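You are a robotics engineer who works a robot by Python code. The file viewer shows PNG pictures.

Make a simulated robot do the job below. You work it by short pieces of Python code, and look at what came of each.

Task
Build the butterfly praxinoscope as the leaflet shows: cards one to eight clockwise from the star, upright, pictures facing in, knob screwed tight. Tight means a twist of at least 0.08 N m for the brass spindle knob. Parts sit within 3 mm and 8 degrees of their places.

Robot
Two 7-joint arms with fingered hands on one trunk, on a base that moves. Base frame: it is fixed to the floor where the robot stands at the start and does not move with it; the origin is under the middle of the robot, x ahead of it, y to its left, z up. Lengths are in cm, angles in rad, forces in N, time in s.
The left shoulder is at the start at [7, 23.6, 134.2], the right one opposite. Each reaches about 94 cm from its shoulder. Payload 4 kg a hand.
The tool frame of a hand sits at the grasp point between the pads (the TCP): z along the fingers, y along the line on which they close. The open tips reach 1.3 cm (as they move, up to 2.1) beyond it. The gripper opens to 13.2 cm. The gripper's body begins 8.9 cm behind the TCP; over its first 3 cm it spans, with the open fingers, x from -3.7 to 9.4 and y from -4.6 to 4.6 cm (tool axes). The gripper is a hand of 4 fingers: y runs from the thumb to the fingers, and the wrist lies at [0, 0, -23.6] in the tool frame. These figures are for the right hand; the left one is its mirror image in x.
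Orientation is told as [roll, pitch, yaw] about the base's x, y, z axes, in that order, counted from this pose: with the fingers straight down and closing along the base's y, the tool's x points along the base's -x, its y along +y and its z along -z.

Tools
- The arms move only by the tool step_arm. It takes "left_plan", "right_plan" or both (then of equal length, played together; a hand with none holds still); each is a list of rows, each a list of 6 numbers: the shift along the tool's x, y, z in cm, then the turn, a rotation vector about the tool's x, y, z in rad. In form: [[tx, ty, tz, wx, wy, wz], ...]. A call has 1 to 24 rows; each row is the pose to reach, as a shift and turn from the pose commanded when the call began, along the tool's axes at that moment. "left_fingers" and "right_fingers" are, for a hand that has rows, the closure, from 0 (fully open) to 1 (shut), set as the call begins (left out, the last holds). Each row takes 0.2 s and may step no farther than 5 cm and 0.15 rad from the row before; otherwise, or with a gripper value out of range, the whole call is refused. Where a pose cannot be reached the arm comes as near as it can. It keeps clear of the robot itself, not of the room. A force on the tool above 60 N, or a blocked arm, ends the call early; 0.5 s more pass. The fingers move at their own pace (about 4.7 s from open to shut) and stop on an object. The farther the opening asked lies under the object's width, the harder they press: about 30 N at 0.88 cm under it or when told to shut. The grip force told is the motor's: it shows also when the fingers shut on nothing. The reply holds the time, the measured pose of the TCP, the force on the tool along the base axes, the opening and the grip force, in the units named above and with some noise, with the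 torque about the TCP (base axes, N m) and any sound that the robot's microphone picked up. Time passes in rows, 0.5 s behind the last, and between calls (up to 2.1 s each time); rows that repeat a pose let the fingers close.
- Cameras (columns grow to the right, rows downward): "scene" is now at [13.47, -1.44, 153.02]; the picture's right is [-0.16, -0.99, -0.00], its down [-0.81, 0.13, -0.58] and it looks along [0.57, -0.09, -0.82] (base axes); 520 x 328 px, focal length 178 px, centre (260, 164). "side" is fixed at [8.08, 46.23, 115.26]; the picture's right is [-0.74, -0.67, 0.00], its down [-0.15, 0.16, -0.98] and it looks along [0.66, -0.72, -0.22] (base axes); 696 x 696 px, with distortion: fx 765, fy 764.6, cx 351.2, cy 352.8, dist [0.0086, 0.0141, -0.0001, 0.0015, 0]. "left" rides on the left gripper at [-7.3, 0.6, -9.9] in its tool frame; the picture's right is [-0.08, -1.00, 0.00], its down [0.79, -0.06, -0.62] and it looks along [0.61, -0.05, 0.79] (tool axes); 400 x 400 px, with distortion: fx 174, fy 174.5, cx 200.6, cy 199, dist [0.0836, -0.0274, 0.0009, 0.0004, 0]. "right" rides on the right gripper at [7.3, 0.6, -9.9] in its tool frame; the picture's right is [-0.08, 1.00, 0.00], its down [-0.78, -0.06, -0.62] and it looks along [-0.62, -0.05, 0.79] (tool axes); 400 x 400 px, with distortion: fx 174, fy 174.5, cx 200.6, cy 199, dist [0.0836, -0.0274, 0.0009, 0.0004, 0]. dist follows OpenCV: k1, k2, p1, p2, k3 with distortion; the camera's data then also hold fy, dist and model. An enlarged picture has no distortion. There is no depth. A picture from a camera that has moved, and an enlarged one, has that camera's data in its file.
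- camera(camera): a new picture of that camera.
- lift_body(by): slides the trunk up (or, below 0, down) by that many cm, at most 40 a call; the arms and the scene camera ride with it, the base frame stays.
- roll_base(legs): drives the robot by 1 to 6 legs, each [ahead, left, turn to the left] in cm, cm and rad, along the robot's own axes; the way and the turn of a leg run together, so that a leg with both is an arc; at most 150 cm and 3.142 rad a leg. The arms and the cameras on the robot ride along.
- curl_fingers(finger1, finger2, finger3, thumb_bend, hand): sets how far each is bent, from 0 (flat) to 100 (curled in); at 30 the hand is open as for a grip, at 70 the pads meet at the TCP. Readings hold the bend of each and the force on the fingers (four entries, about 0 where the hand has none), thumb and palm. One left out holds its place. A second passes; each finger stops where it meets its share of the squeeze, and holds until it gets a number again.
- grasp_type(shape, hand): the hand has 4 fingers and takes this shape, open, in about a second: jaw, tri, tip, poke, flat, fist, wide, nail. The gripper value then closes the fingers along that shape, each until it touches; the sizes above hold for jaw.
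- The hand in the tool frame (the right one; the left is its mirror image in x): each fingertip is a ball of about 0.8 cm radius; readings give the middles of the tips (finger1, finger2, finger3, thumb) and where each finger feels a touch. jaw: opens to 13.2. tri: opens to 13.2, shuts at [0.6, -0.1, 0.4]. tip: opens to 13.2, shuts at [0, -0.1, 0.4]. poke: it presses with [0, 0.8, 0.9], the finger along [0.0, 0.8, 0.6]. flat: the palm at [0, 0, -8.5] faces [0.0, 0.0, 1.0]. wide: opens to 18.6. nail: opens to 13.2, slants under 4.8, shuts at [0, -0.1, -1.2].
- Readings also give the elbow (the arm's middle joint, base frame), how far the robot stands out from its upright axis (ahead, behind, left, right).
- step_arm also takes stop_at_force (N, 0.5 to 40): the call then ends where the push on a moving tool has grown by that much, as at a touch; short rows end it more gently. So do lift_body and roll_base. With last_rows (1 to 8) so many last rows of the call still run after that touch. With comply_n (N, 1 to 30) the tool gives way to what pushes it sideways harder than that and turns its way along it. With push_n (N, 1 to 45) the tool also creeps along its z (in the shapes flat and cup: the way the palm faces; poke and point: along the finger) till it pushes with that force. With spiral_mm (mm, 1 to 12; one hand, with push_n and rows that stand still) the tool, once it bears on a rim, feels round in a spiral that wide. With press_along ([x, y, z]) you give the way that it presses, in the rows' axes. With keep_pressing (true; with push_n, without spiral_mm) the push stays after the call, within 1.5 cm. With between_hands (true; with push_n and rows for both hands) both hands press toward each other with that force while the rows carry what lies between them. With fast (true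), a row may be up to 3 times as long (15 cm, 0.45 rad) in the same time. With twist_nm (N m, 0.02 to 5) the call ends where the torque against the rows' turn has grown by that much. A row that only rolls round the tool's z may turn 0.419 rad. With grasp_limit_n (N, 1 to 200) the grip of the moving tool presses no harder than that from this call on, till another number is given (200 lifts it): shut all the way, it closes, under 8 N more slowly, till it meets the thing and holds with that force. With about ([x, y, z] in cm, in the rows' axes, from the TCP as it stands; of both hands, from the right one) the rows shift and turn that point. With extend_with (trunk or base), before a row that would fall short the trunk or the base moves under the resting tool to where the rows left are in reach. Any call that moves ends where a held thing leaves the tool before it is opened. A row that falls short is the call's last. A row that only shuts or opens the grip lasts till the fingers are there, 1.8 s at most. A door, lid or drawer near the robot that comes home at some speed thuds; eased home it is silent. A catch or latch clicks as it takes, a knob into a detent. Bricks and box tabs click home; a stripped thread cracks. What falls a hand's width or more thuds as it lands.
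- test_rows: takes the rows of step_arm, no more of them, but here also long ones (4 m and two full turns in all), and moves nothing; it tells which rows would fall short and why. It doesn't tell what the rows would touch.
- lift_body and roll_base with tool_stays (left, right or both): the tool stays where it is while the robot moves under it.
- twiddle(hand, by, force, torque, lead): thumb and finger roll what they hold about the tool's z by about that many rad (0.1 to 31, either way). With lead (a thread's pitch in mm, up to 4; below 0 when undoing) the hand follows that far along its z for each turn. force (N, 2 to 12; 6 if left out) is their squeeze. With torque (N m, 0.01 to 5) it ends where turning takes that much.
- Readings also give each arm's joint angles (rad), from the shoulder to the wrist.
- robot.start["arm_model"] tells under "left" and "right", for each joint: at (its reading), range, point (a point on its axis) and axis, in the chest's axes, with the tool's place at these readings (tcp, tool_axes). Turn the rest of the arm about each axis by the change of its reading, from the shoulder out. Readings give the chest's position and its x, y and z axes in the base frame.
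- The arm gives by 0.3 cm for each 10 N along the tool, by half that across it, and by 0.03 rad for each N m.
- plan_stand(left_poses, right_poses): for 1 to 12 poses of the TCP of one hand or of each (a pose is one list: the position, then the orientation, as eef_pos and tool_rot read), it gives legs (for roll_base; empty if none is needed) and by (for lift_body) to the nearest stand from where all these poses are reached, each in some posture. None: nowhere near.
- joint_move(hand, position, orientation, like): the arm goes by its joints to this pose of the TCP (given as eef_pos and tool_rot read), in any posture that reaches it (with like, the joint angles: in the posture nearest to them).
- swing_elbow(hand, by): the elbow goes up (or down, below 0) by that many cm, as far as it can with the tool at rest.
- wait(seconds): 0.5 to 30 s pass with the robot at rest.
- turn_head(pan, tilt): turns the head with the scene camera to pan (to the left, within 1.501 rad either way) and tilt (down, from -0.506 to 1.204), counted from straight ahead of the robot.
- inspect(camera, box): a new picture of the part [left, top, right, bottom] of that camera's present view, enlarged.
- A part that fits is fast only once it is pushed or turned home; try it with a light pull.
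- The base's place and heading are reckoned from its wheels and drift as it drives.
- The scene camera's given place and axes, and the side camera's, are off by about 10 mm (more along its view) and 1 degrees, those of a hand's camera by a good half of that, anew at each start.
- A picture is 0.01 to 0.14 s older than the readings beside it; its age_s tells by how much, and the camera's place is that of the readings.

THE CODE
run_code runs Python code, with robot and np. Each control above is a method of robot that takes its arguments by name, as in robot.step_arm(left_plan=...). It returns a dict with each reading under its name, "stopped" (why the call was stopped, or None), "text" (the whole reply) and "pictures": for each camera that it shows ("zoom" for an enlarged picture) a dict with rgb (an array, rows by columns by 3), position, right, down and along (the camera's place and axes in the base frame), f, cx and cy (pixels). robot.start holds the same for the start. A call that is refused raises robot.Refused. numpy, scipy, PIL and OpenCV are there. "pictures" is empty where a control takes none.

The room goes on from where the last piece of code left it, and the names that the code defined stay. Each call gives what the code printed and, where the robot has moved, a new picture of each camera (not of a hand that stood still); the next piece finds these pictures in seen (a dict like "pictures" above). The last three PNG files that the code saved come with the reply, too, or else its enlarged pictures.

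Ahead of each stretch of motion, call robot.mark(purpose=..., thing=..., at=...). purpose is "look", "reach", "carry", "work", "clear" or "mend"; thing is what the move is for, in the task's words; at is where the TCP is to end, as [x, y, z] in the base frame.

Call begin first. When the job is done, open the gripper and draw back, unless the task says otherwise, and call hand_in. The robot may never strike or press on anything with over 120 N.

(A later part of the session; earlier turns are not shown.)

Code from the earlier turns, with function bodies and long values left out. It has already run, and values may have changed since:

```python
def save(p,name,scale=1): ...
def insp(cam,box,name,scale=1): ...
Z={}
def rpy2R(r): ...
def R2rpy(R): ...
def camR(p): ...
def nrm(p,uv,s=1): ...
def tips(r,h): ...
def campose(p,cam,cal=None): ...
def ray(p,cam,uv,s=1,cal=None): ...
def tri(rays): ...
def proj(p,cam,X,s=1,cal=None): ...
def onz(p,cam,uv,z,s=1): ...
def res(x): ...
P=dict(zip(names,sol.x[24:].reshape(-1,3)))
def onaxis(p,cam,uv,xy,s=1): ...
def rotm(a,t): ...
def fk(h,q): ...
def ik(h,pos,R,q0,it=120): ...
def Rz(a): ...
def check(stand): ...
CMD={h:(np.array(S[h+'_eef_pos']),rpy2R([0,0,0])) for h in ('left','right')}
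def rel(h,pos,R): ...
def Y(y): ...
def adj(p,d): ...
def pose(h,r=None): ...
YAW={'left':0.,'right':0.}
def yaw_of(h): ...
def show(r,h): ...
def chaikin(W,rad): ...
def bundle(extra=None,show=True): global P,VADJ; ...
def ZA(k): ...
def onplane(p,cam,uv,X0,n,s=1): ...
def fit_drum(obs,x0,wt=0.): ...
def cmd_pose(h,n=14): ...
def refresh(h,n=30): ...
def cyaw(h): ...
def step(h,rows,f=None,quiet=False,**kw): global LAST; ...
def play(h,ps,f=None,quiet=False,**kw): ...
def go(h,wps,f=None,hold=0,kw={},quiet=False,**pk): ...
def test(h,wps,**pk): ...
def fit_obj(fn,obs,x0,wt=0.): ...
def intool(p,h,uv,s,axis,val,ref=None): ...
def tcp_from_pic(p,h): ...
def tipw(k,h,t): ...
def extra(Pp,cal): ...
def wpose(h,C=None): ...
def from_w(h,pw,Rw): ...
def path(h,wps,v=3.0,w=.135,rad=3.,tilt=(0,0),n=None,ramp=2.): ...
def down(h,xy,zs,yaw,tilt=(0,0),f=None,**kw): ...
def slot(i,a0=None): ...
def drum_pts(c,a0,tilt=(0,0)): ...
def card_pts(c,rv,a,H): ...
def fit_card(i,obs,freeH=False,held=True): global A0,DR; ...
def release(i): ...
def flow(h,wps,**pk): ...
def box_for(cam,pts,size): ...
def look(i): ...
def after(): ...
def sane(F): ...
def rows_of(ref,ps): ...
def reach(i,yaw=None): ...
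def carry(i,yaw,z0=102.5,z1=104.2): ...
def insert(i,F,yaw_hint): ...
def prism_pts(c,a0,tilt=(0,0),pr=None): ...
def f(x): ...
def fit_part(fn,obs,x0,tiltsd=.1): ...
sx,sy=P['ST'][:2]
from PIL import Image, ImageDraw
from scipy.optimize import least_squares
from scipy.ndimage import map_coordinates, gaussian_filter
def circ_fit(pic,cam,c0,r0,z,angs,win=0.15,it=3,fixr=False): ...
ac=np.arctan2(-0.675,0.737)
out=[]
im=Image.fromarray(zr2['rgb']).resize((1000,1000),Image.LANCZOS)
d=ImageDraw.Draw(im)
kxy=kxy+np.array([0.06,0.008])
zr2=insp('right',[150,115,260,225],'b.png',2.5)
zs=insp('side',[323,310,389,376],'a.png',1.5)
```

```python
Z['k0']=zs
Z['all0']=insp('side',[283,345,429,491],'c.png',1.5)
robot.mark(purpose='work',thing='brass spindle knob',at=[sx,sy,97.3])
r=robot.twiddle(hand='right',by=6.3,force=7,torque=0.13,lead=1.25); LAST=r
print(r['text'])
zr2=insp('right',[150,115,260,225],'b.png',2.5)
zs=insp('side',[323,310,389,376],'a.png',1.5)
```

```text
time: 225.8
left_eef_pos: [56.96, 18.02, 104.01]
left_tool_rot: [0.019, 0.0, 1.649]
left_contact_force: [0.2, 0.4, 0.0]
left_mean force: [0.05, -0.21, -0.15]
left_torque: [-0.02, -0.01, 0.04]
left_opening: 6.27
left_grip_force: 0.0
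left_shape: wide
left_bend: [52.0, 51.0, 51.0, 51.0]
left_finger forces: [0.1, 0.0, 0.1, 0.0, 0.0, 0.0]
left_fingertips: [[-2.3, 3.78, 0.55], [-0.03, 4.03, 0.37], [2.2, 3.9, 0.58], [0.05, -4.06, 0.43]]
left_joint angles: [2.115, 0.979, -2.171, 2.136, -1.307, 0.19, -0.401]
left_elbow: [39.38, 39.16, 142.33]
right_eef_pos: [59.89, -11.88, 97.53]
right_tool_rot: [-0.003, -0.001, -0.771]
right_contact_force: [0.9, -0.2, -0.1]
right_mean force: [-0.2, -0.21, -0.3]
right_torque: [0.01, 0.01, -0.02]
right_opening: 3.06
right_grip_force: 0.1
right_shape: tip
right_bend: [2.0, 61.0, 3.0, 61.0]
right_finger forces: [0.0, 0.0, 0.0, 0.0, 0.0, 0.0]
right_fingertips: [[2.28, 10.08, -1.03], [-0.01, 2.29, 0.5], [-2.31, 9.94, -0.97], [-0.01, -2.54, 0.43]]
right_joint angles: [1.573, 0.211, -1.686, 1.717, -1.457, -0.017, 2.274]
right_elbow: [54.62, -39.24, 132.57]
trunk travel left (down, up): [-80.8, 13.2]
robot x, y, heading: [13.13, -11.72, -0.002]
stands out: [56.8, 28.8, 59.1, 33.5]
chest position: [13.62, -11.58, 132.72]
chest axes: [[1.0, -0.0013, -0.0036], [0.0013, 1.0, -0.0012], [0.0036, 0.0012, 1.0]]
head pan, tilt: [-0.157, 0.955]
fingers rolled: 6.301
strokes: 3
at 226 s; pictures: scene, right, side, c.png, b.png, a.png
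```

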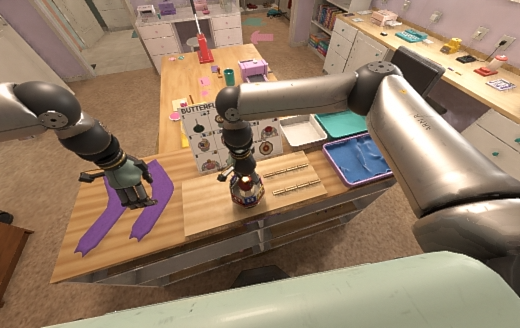

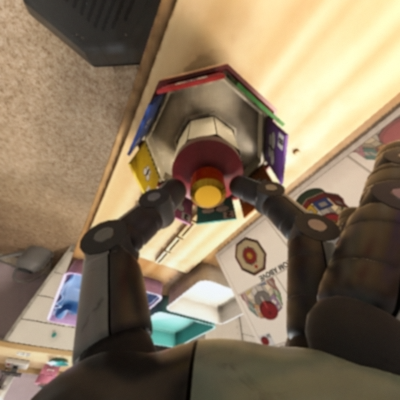

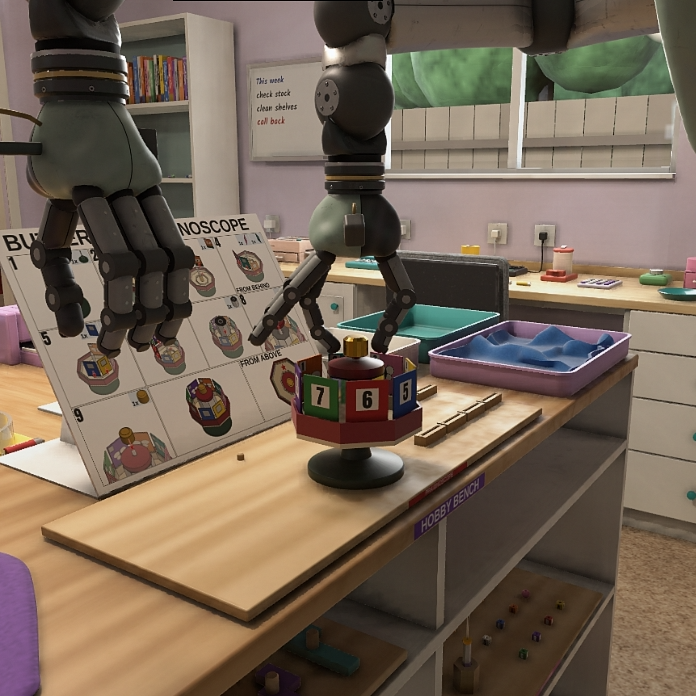

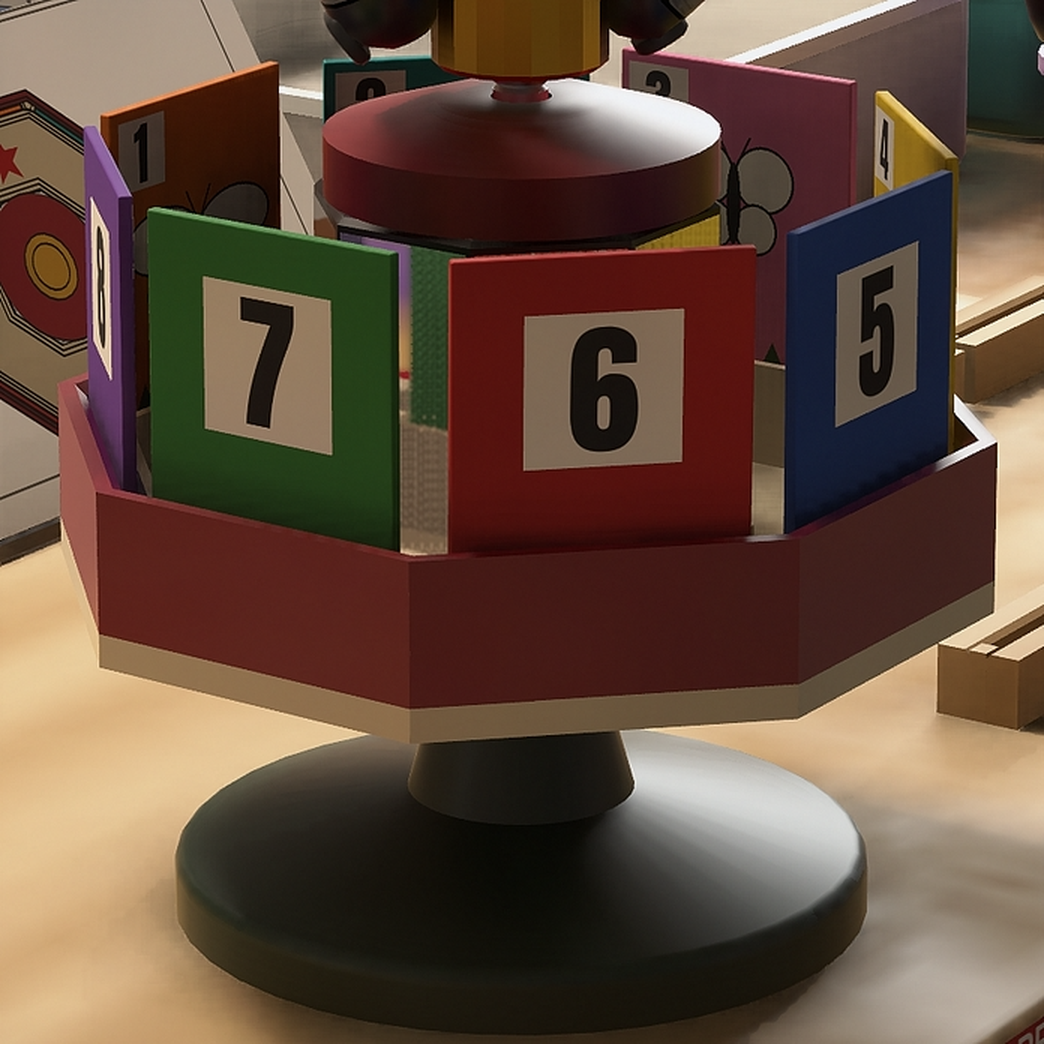

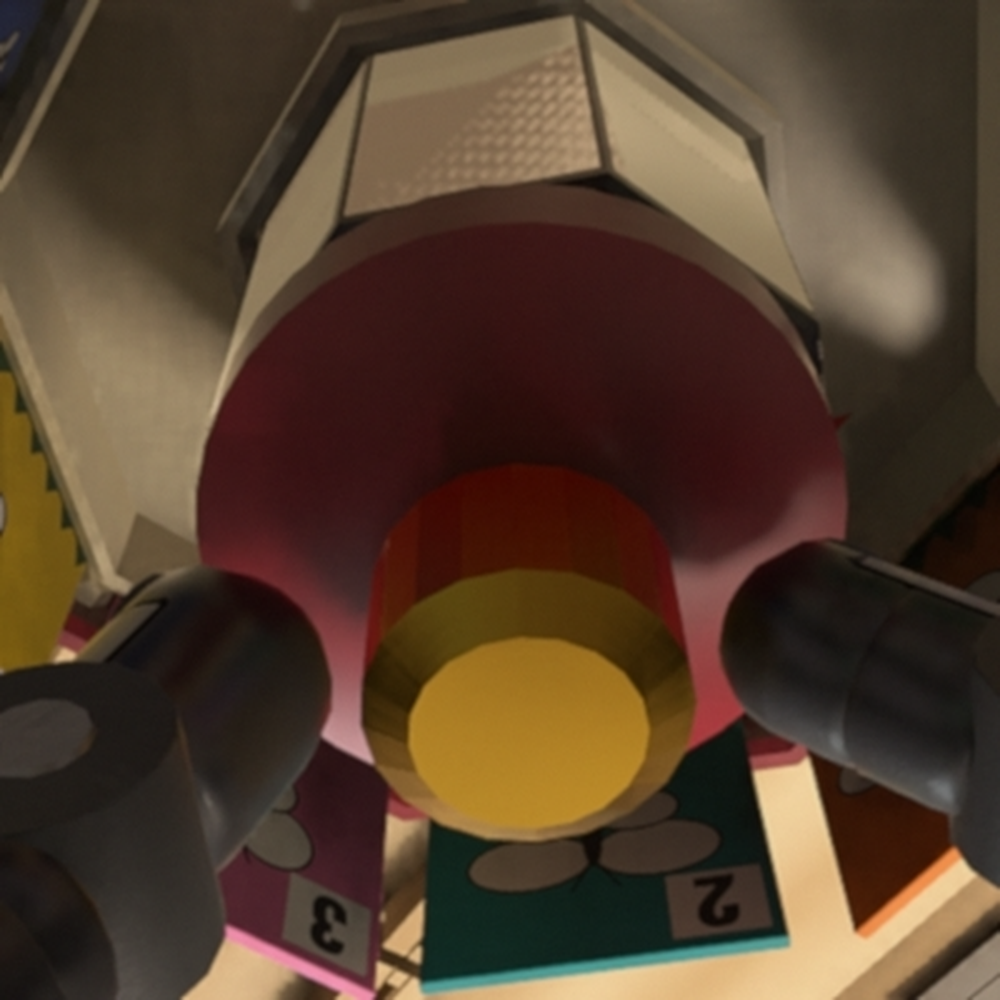

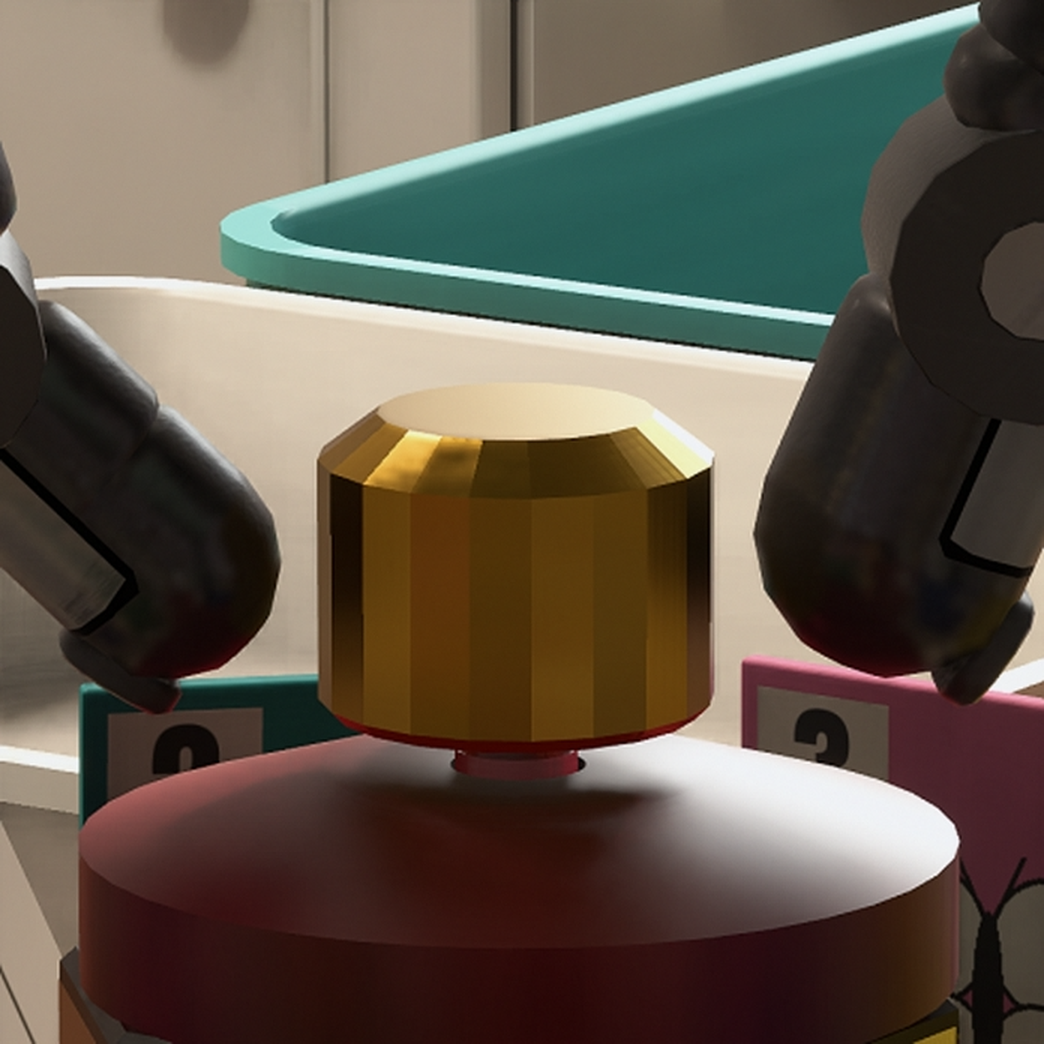

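```python
r=robot.twiddle(hand='right',by=12.4,force=7,torque=0.13,lead=1.25); LAST=r
print('\n'.join(l for l in r['text'].split('\n') if not l.startswith('left')))
zc=insp('side',[283,345,429,491],'c.png',1.5)
zs=insp('side',[323,310,389,376],'a.png',1.5)
```

```text
time: 269.7
right_eef_pos: [59.89, -11.97, 97.11]
right_tool_rot: [-0.006, 0.011, -0.604]
right_contact_force: [0.4, 0.1, 0.4]
right_mean force: [0.11, 0.07, 0.61]
right_torque: [0.01, 0.04, 0.0]
right_opening: 3.07
right_grip_force: 0.1
right_shape: tip
right_bend: [4.0, 60.0, 1.0, 60.0]
right_finger forces: [0.0, 0.1, 0.0, 0.0, 0.1, 0.0]
right_fingertips: [[2.24, 9.94, -0.88], [0.07, 2.4, 0.55], [-2.24, 10.25, -1.18], [-0.03, -2.58, 0.44]]
right_joint angles: [1.56, 0.213, -1.679, 1.702, -1.461, -0.016, 2.091]
right_elbow: [54.5, -39.5, 131.76]
trunk travel left (down, up): [-80.7, 13.3]
robot x, y, heading: [13.12, -11.72, -0.002]
stands out: [55.9, 28.8, 59.1, 33.6]
chest position: [13.55, -11.6, 132.61]
chest axes: [[1.0, -0.0013, -0.0036], [0.0013, 1.0, -0.0012], [0.0036, 0.0012, 1.0]]
head pan, tilt: [-0.157, 0.955]
fingers rolled: 12.392
strokes: 5
at 270 s; pictures: scene, right, side, c.png, a.png
```

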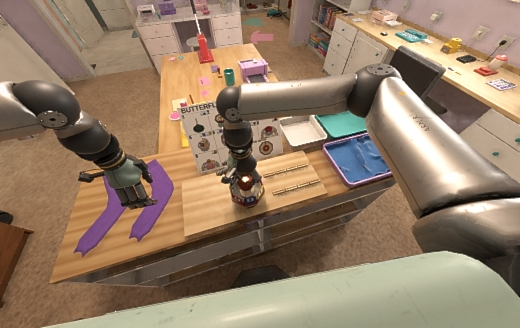

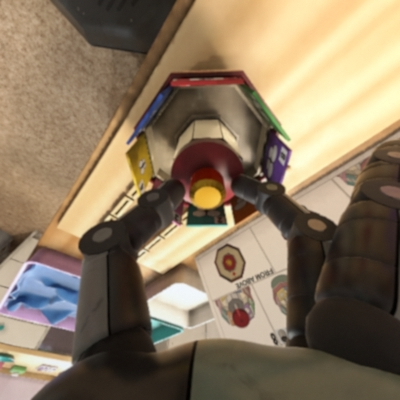

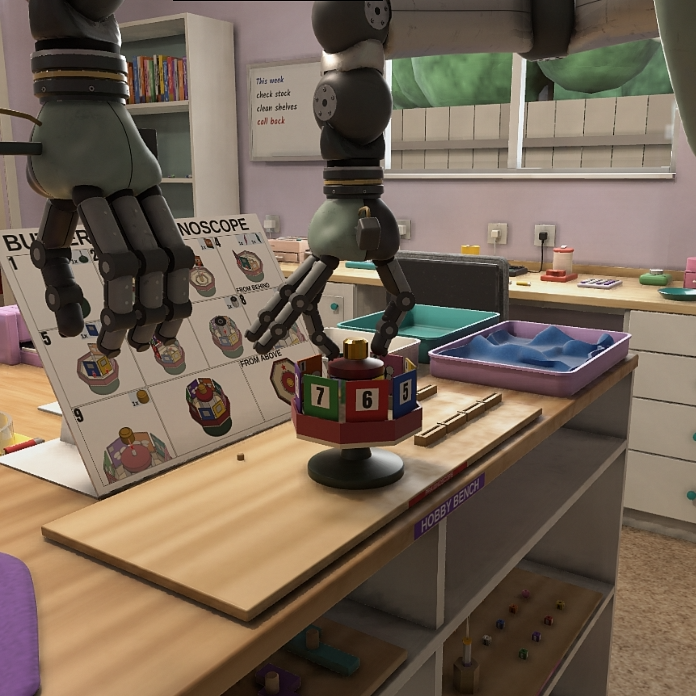

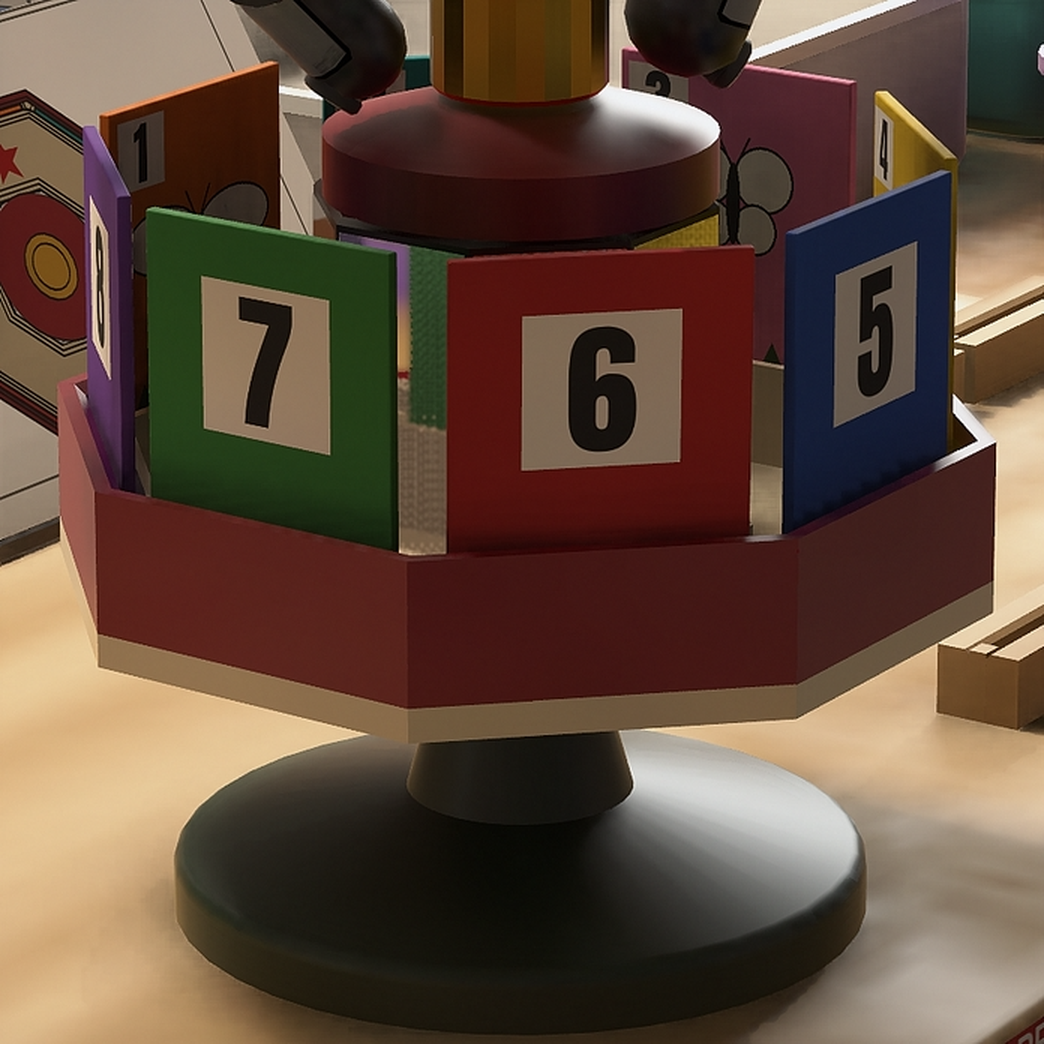

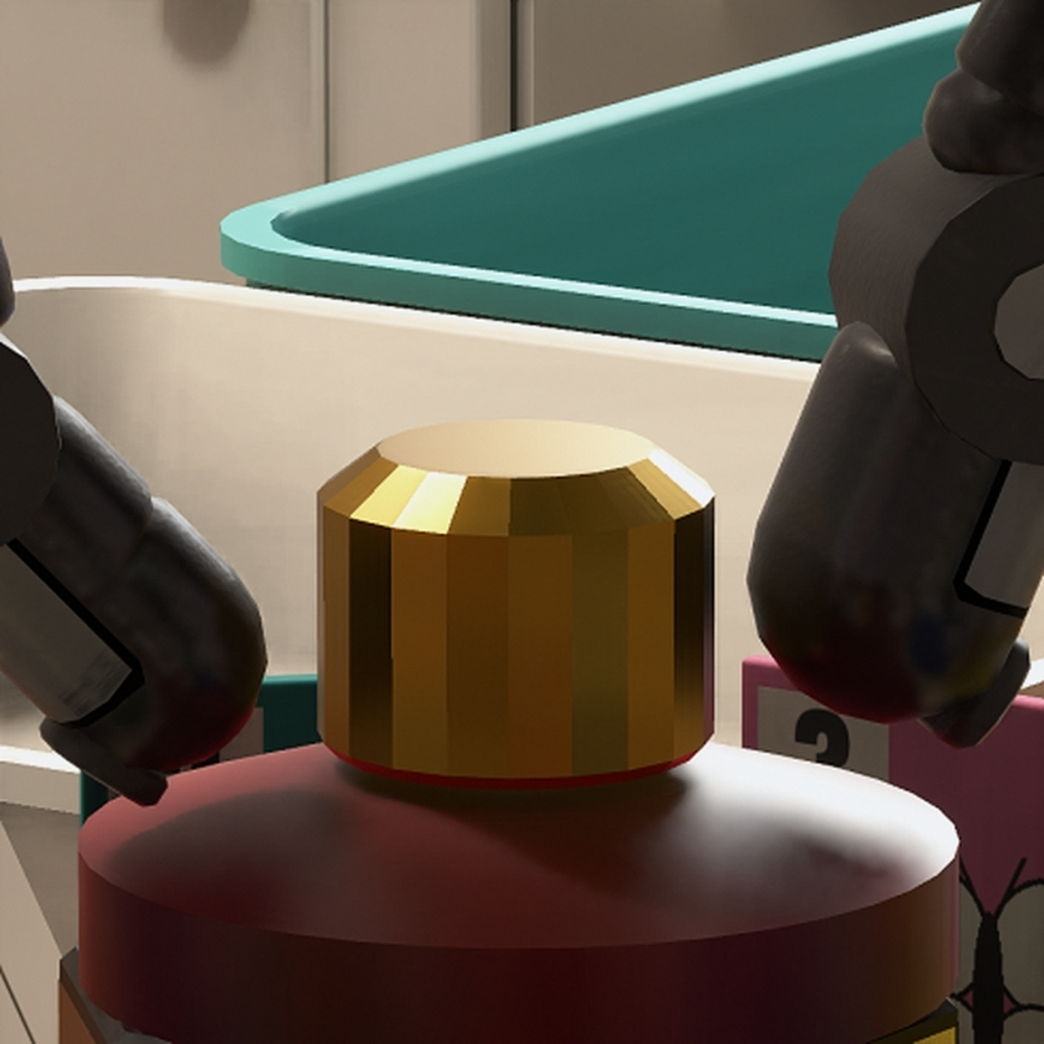

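```python
refresh('right'); print(CMD['right'][0],R2rpy(CMD['right'][1]),YAW['right'])
def knob_in_tool(zk):
    z=insp('right',[150,115,260,225],'b.png',2.5)
    p,R=tcp_from_pic(z,'right'); a=np.arctan2(R[1,0],R[0,0])
    zz=zk+(p[2]-CMD['right'][0][2])
    c=onz(z,'right',(530,735),zz,2.5)[:2]
    c,rr,sd,pts=circ_fit(z,'right',c,0.9,zz,a+np.linspace(-2.1,2.1,37),0.2,it=4,fixr=True)
    im=Image.fromarray(z['rgb']).resize((1000,1000),Image.LANCZOS); d=ImageDraw.Draw(im)
    for q in pts:
        u,v=proj(z,'right',np.r_[q,zz],2.5); d.ellipse([u-2,v-2,u+2,v+2],fill=(0,255,255))
    im.save('b.png')
    return R.T@(np.r_[c,zz]-p),sd,c
zk=onaxis(zs,'side',(515,448),P['ST'][:2],1.5); print(zk)
print(knob_in_tool(zk[1]))
t=robot.test_rows(right_plan=[[0,0,0,0,0,-2.9]]); print(t['text'])
```

```text
[ 59.938 -11.951  97.111] [-0.004  0.009 -0.608] 2.4
(-0.01945044065096189, 97.74526014206623)
(array([-0.05 , -0.078, -0.635]), np.float64(0.011019204309597365), array([ 59.771, -12.022]))
every row is in reach
right fingertips at the last pose, as now bent (base frame): [[54.0, -20.2, 98.0], [58.1, -13.5, 96.5], [50.8, -16.9, 98.4], [61.9, -10.2, 96.7]]
at 270 s; pictures: scene, side, b.png
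```

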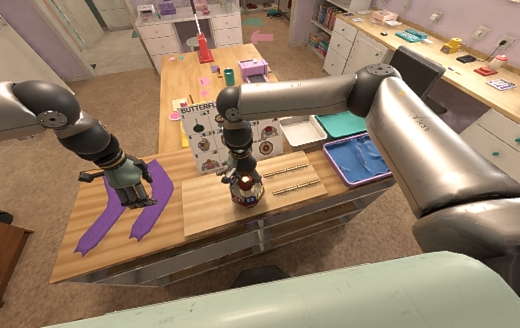

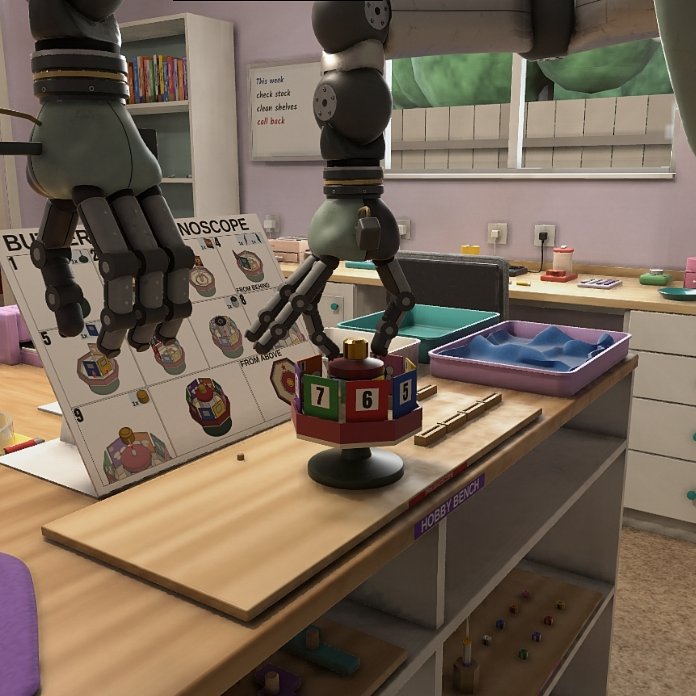

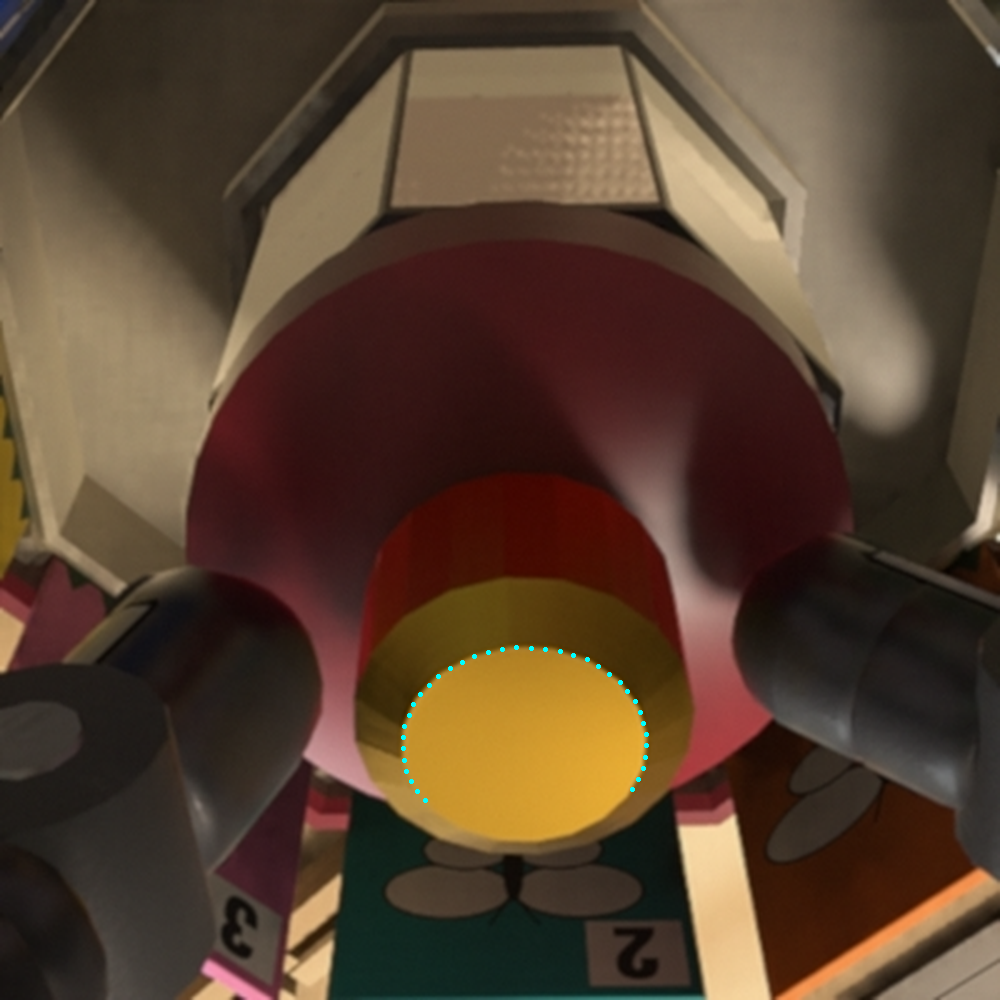

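```python
angs=-np.array([0.2,0.55,0.95,1.35,1.75,2.15,2.45,2.6])
r=robot.step_arm(right_plan=[[0,0,0,0,0,float(a)] for a in angs],about=[-0.03,-0.07,0]); LAST=r
refresh('right'); show(r,'right'); YAW['right']=R2rpy(CMD['right'][1])[2]
print(CMD['right'][0],R2rpy(CMD['right'][1]))
print(knob_in_tool(zk[1]))
zs=insp('side',[323,310,389,376],'a.png',1.5)
```

```text
t 271.8 stopped None
   right_eef_pos: [59.85, -12.11, 97.11]
   right_tool_rot: [0.008, -0.007, 1.996]
   right_contact_force: [-0.1, 0.3, -0.2]
   right_torque: [0.0, -0.01, 0.02]
   right_opening: 3.07
   right_grip_force: 0.1
   right_shape: tip
   right_bend: [2.0, 60.0, 1.0, 60.0]
   right_finger forces: [0.1, 0.0, 0.0, 0.1, 0.0, 0.0]
   right_fingertips: [[2.31, 10.16, -1.18], [0.07, 2.4, 0.55], [-2.27, 10.3, -1.14], [-0.03, -2.58, 0.44]]
   right_joint angles: [1.906, 0.11, -2.121, 1.791, -1.002, 0.225, -0.346]
   right_elbow: [53.38, -36.67, 142.58]
   right joints allow a turn about the tool's z of: [3.491, -2.793]
[ 59.867 -12.046  97.121] [ 0.008 -0.006  1.991]
(array([-0.125, -0.073, -0.625]), np.float64(0.03303432684777044), array([ 59.715, -11.953]))
at 272 s; pictures: scene, right, side, b.png, a.png
```

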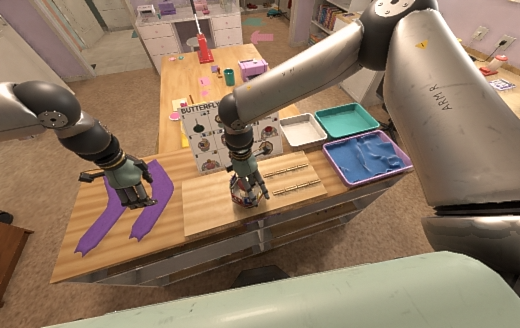

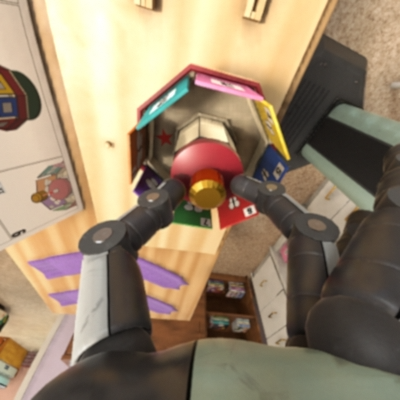

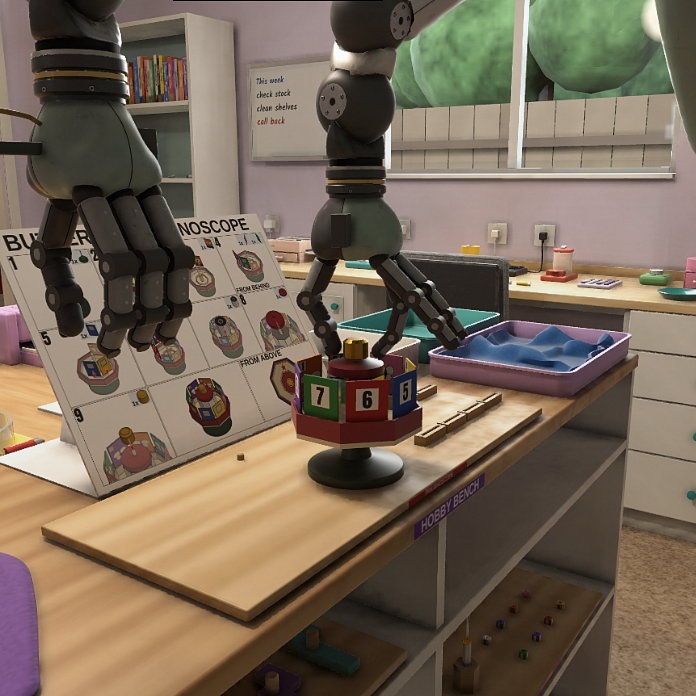

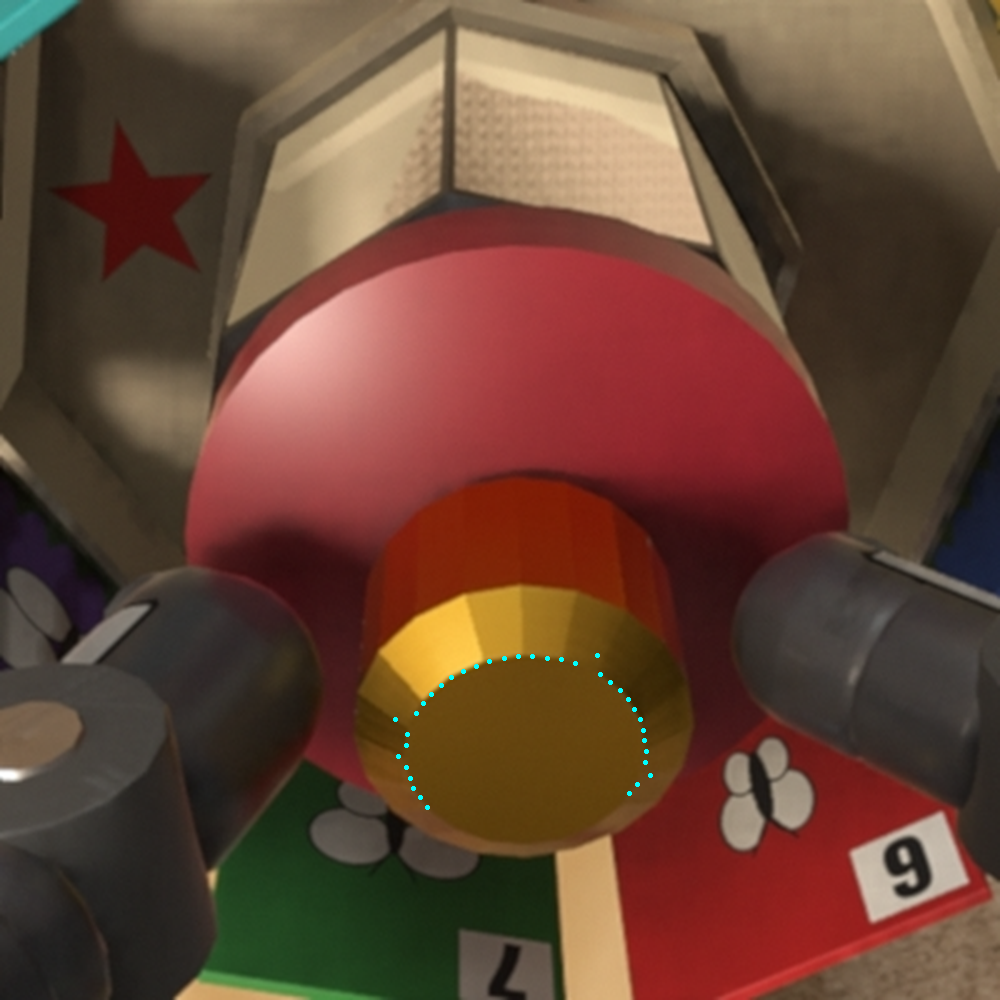

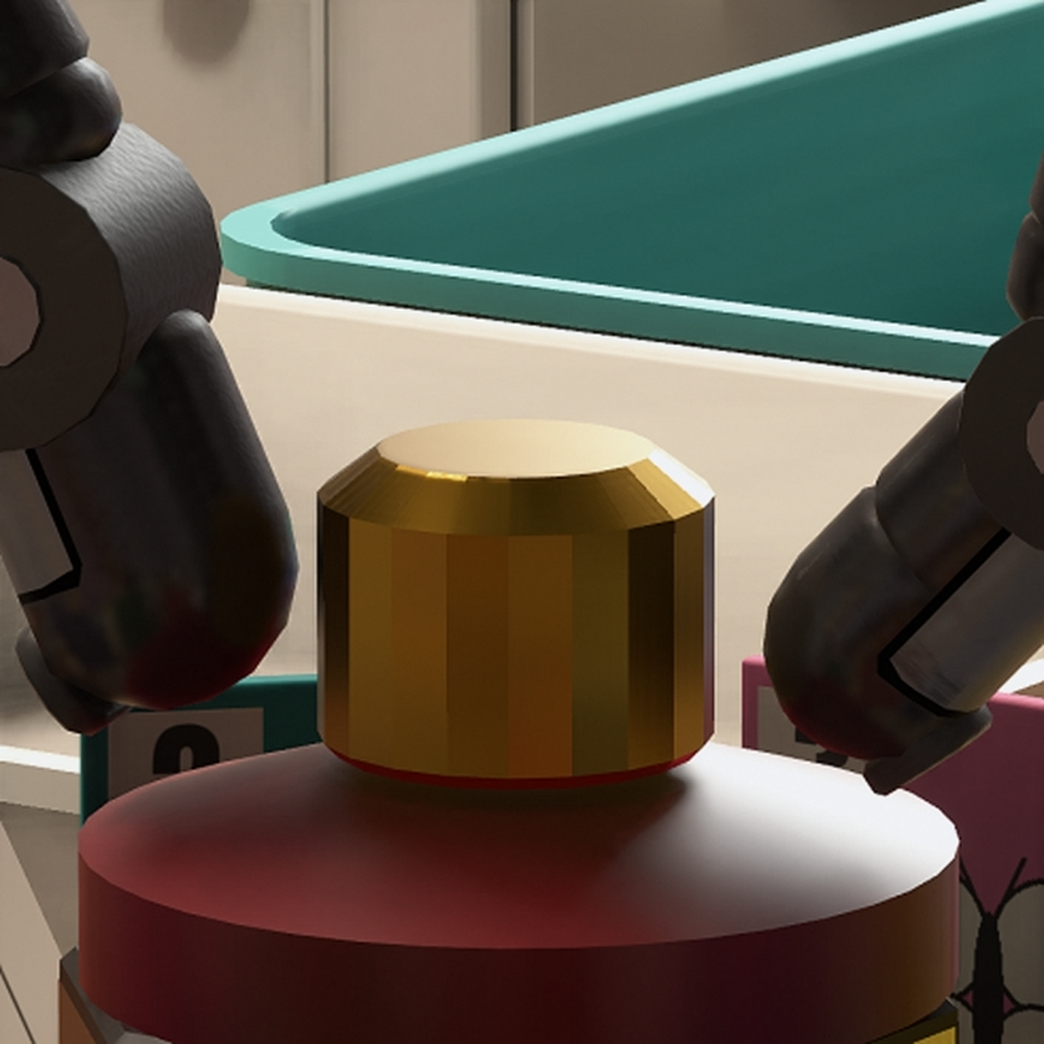

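```python
r=robot.step_arm(right_plan=[[-0.08,-0.03,0,0,0,0]]*2,right_fingers=0.9,grasp_limit_n=9); LAST=r
show(r,'right')
if r['right_grip_force']>6:
    rows=[[0,0,0.125*a/6.283,0,0,float(a)] for a in np.arange(1,25)*0.07]
    r=robot.step_arm(right_plan=rows,about=[-0.02,-0.04,0],twist_nm=0.13); LAST=r
    show(r,'right'); print([l for l in r['text'].split('\n') if 'sound' in l or 'hear' in l])
refresh('right'); YAW['right']=R2rpy(CMD['right'][1])[2]; print(CMD['right'][0],R2rpy(CMD['right'][1]))
zc=insp('side',[283,345,429,491],'c.png',1.5)
zs=insp('side',[323,310,389,376],'a.png',1.5)
```

```text
t 273.3 stopped None
   right_eef_pos: [59.9, -12.04, 97.18]
   right_tool_rot: [0.008, -0.004, 1.992]
   right_contact_force: [0.7, -0.1, 0.8]
   right_torque: [-0.02, 0.06, -0.01]
   right_opening: 1.98
   right_grip_force: 9.2
   right_shape: tip
   right_bend: [17.0, 65.0, 15.0, 63.0]
   right_finger forces: [0.1, 8.4, 0.0, 0.0, 8.7, 0.0]
   right_fingertips: [[2.26, 8.81, -0.1], [0.01, 1.75, 0.55], [-2.29, 8.92, -0.22], [-0.03, -2.02, 0.38]]
   right_touch: [-, [-0.02, 1.09, 0.4], -, [-0.1, -1.35, 0.23]]
   right_joint angles: [1.904, 0.108, -2.121, 1.787, -1.004, 0.229, -0.344]
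   right_elbow: [53.71, -36.1, 142.61]
   right joints allow a turn about the tool's z of: [3.491, -2.793]
t 274.6 stopped stopped in row 4 (right hand): the torque grew by the amount asked; the commanded pose is now the measured one
   right_eef_pos: [59.9, -12.02, 97.18]
   right_tool_rot: [0.01, 0.003, 1.803]
   right_contact_force: [0.2, -1.1, 0.3]
   right_torque: [0.02, 0.04, 0.08]
   right_opening: 1.98
   right_grip_force: 9.5
   right_shape: tip
   right_bend: [27.0, 65.0, 25.0, 63.0]
   right_finger forces: [0.0, 9.2, 0.1, 0.0, 8.9, 0.1]
   right_fingertips: [[2.33, 7.79, 0.36], [0.01, 1.75, 0.55], [-2.29, 7.86, 0.37], [0.04, -2.0, 0.26]]
   right_touch: [-, [-0.11, 1.18, 0.56], -, [-0.02, -1.28, 0.17]]
   right_joint angles: [1.881, 0.115, -2.091, 1.78, -1.042, 0.211, -0.168]
   right_elbow: [53.71, -36.76, 141.88]
   right joints allow a turn about the tool's z of: [3.316, -2.967]
   stopped in row 4 (right hand): the torque grew by the amount asked; the commanded pose is now the measured one
[]
[ 59.844 -11.981  97.027] [0.007 0.001 1.803]
at 275 s; pictures: scene, right, side, c.png, a.png
```

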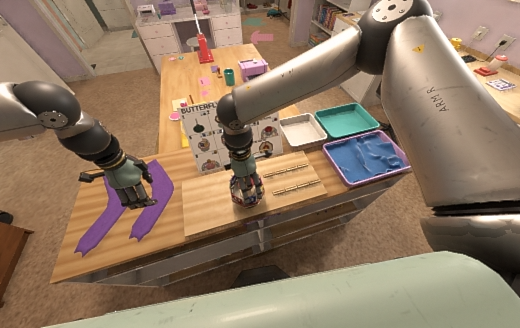

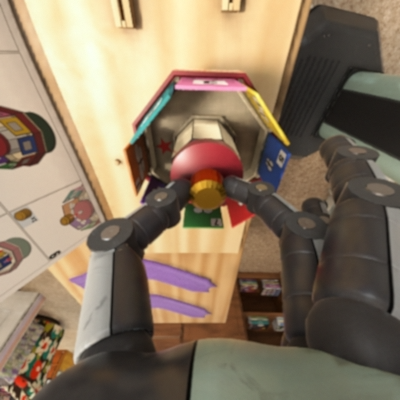

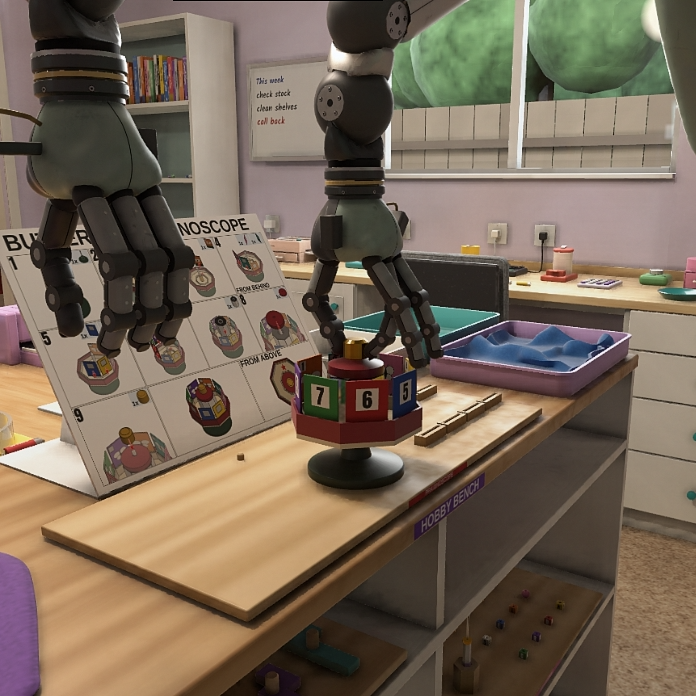

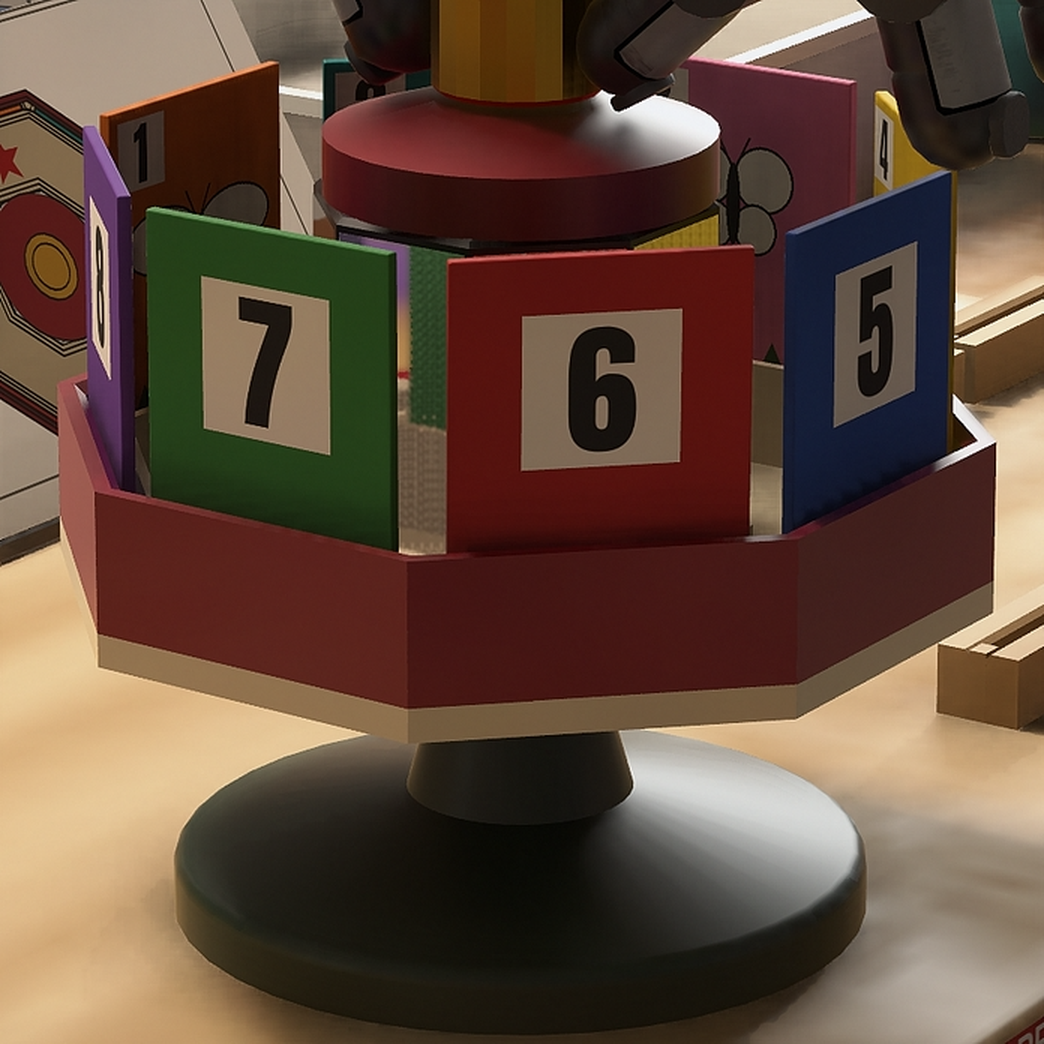

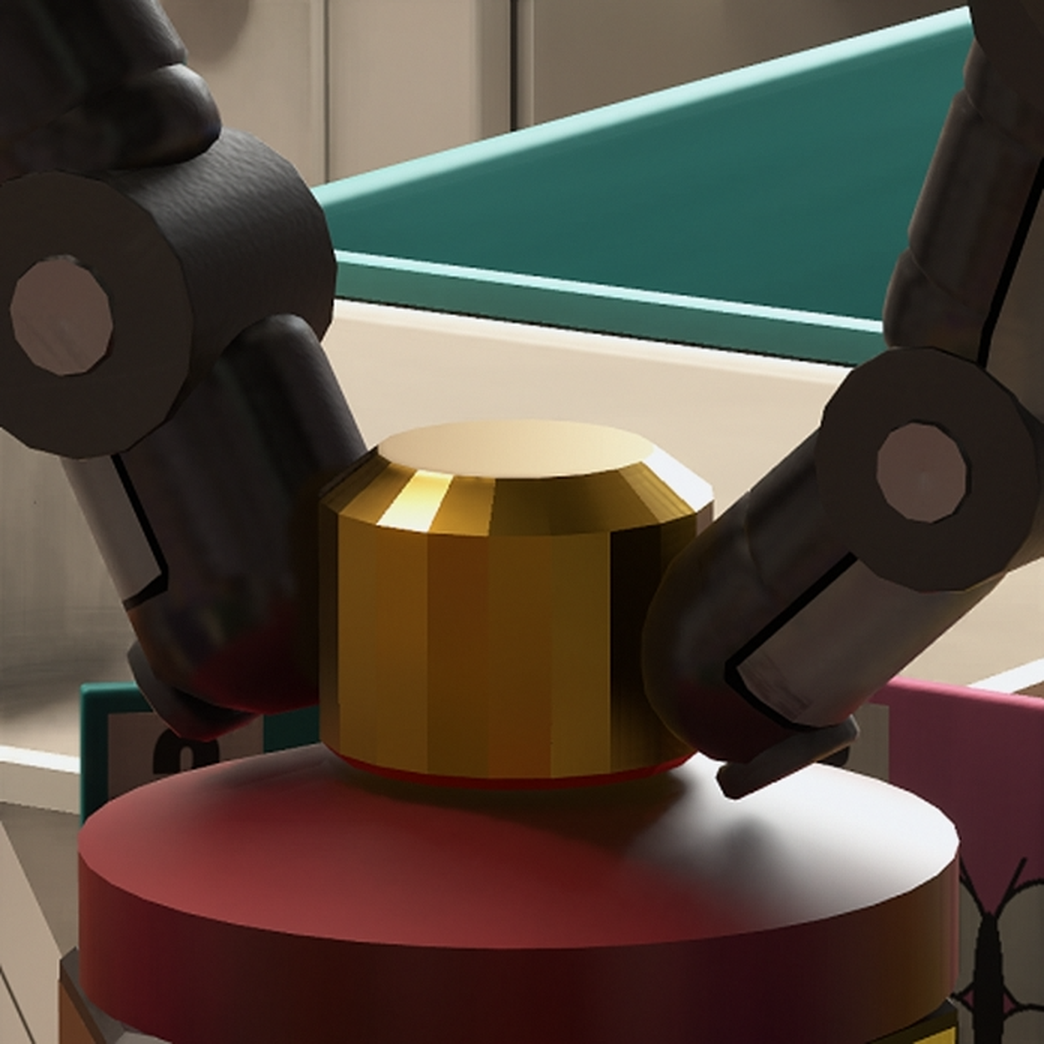

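```python
Z['k3']=zs
rows=[[0,0,0,0,0,float(a)] for a in np.arange(1,6)*0.02]
r=robot.step_arm(right_plan=rows,about=[-0.02,-0.08,0],twist_nm=0.16); LAST=r
print('\n'.join(l for l in r['text'].split('\n') if not l.startswith('left')))
refresh('right'); YAW['right']=R2rpy(CMD['right'][1])[2]; print(CMD['right'][0],R2rpy(CMD['right'][1]))
zc=insp('side',[283,345,429,491],'c.png',1.5)
zs=insp('side',[323,310,389,376],'a.png',1.5)
for i in range(3):
    q=robot.camera(camera='right'); print({k:v for k,v in q.items() if k in('right_torque','time','right_contact_force')})
```

```text
time: 275.9
right_eef_pos: [59.89, -12.01, 97.17]
right_tool_rot: [0.01, 0.001, 1.712]
right_contact_force: [0.2, -0.7, 0.1]
right_torque: [0.0, 0.01, 0.15]
right_opening: 1.98
right_grip_force: 9.1
right_shape: tip
right_bend: [27.0, 65.0, 25.0, 63.0]
right_finger forces: [0.0, 10.0, 0.0, 0.0, 9.5, 0.0]
right_fingertips: [[2.33, 7.79, 0.36], [0.01, 1.75, 0.55], [-2.29, 7.86, 0.37], [0.04, -2.0, 0.26]]
right_touch: [-, [-0.04, 1.16, 0.46], -, [0.14, -1.31, 0.31]]
right_joint angles: [1.871, 0.12, -2.077, 1.778, -1.058, 0.204, -0.08]
right_elbow: [53.87, -37.04, 141.36]
right joints allow a turn about the tool's z of: [3.142, -3.142]
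trunk travel left (down, up): [-80.6, 13.4]
robot x, y, heading: [13.13, -11.72, -0.002]
stands out: [53.3, 28.8, 59.0, 31.8]
chest position: [13.51, -11.48, 132.57]
chest axes: [[1.0, -0.0014, -0.0037], [0.0014, 1.0, -0.0011], [0.0037, 0.0011, 1.0]]
head pan, tilt: [-0.157, 0.955]
[ 59.845 -11.969  97.027] [0.007 0.001 1.703]
{}
{}
{}
at 276 s; pictures: scene, right, side, c.png, a.png
```

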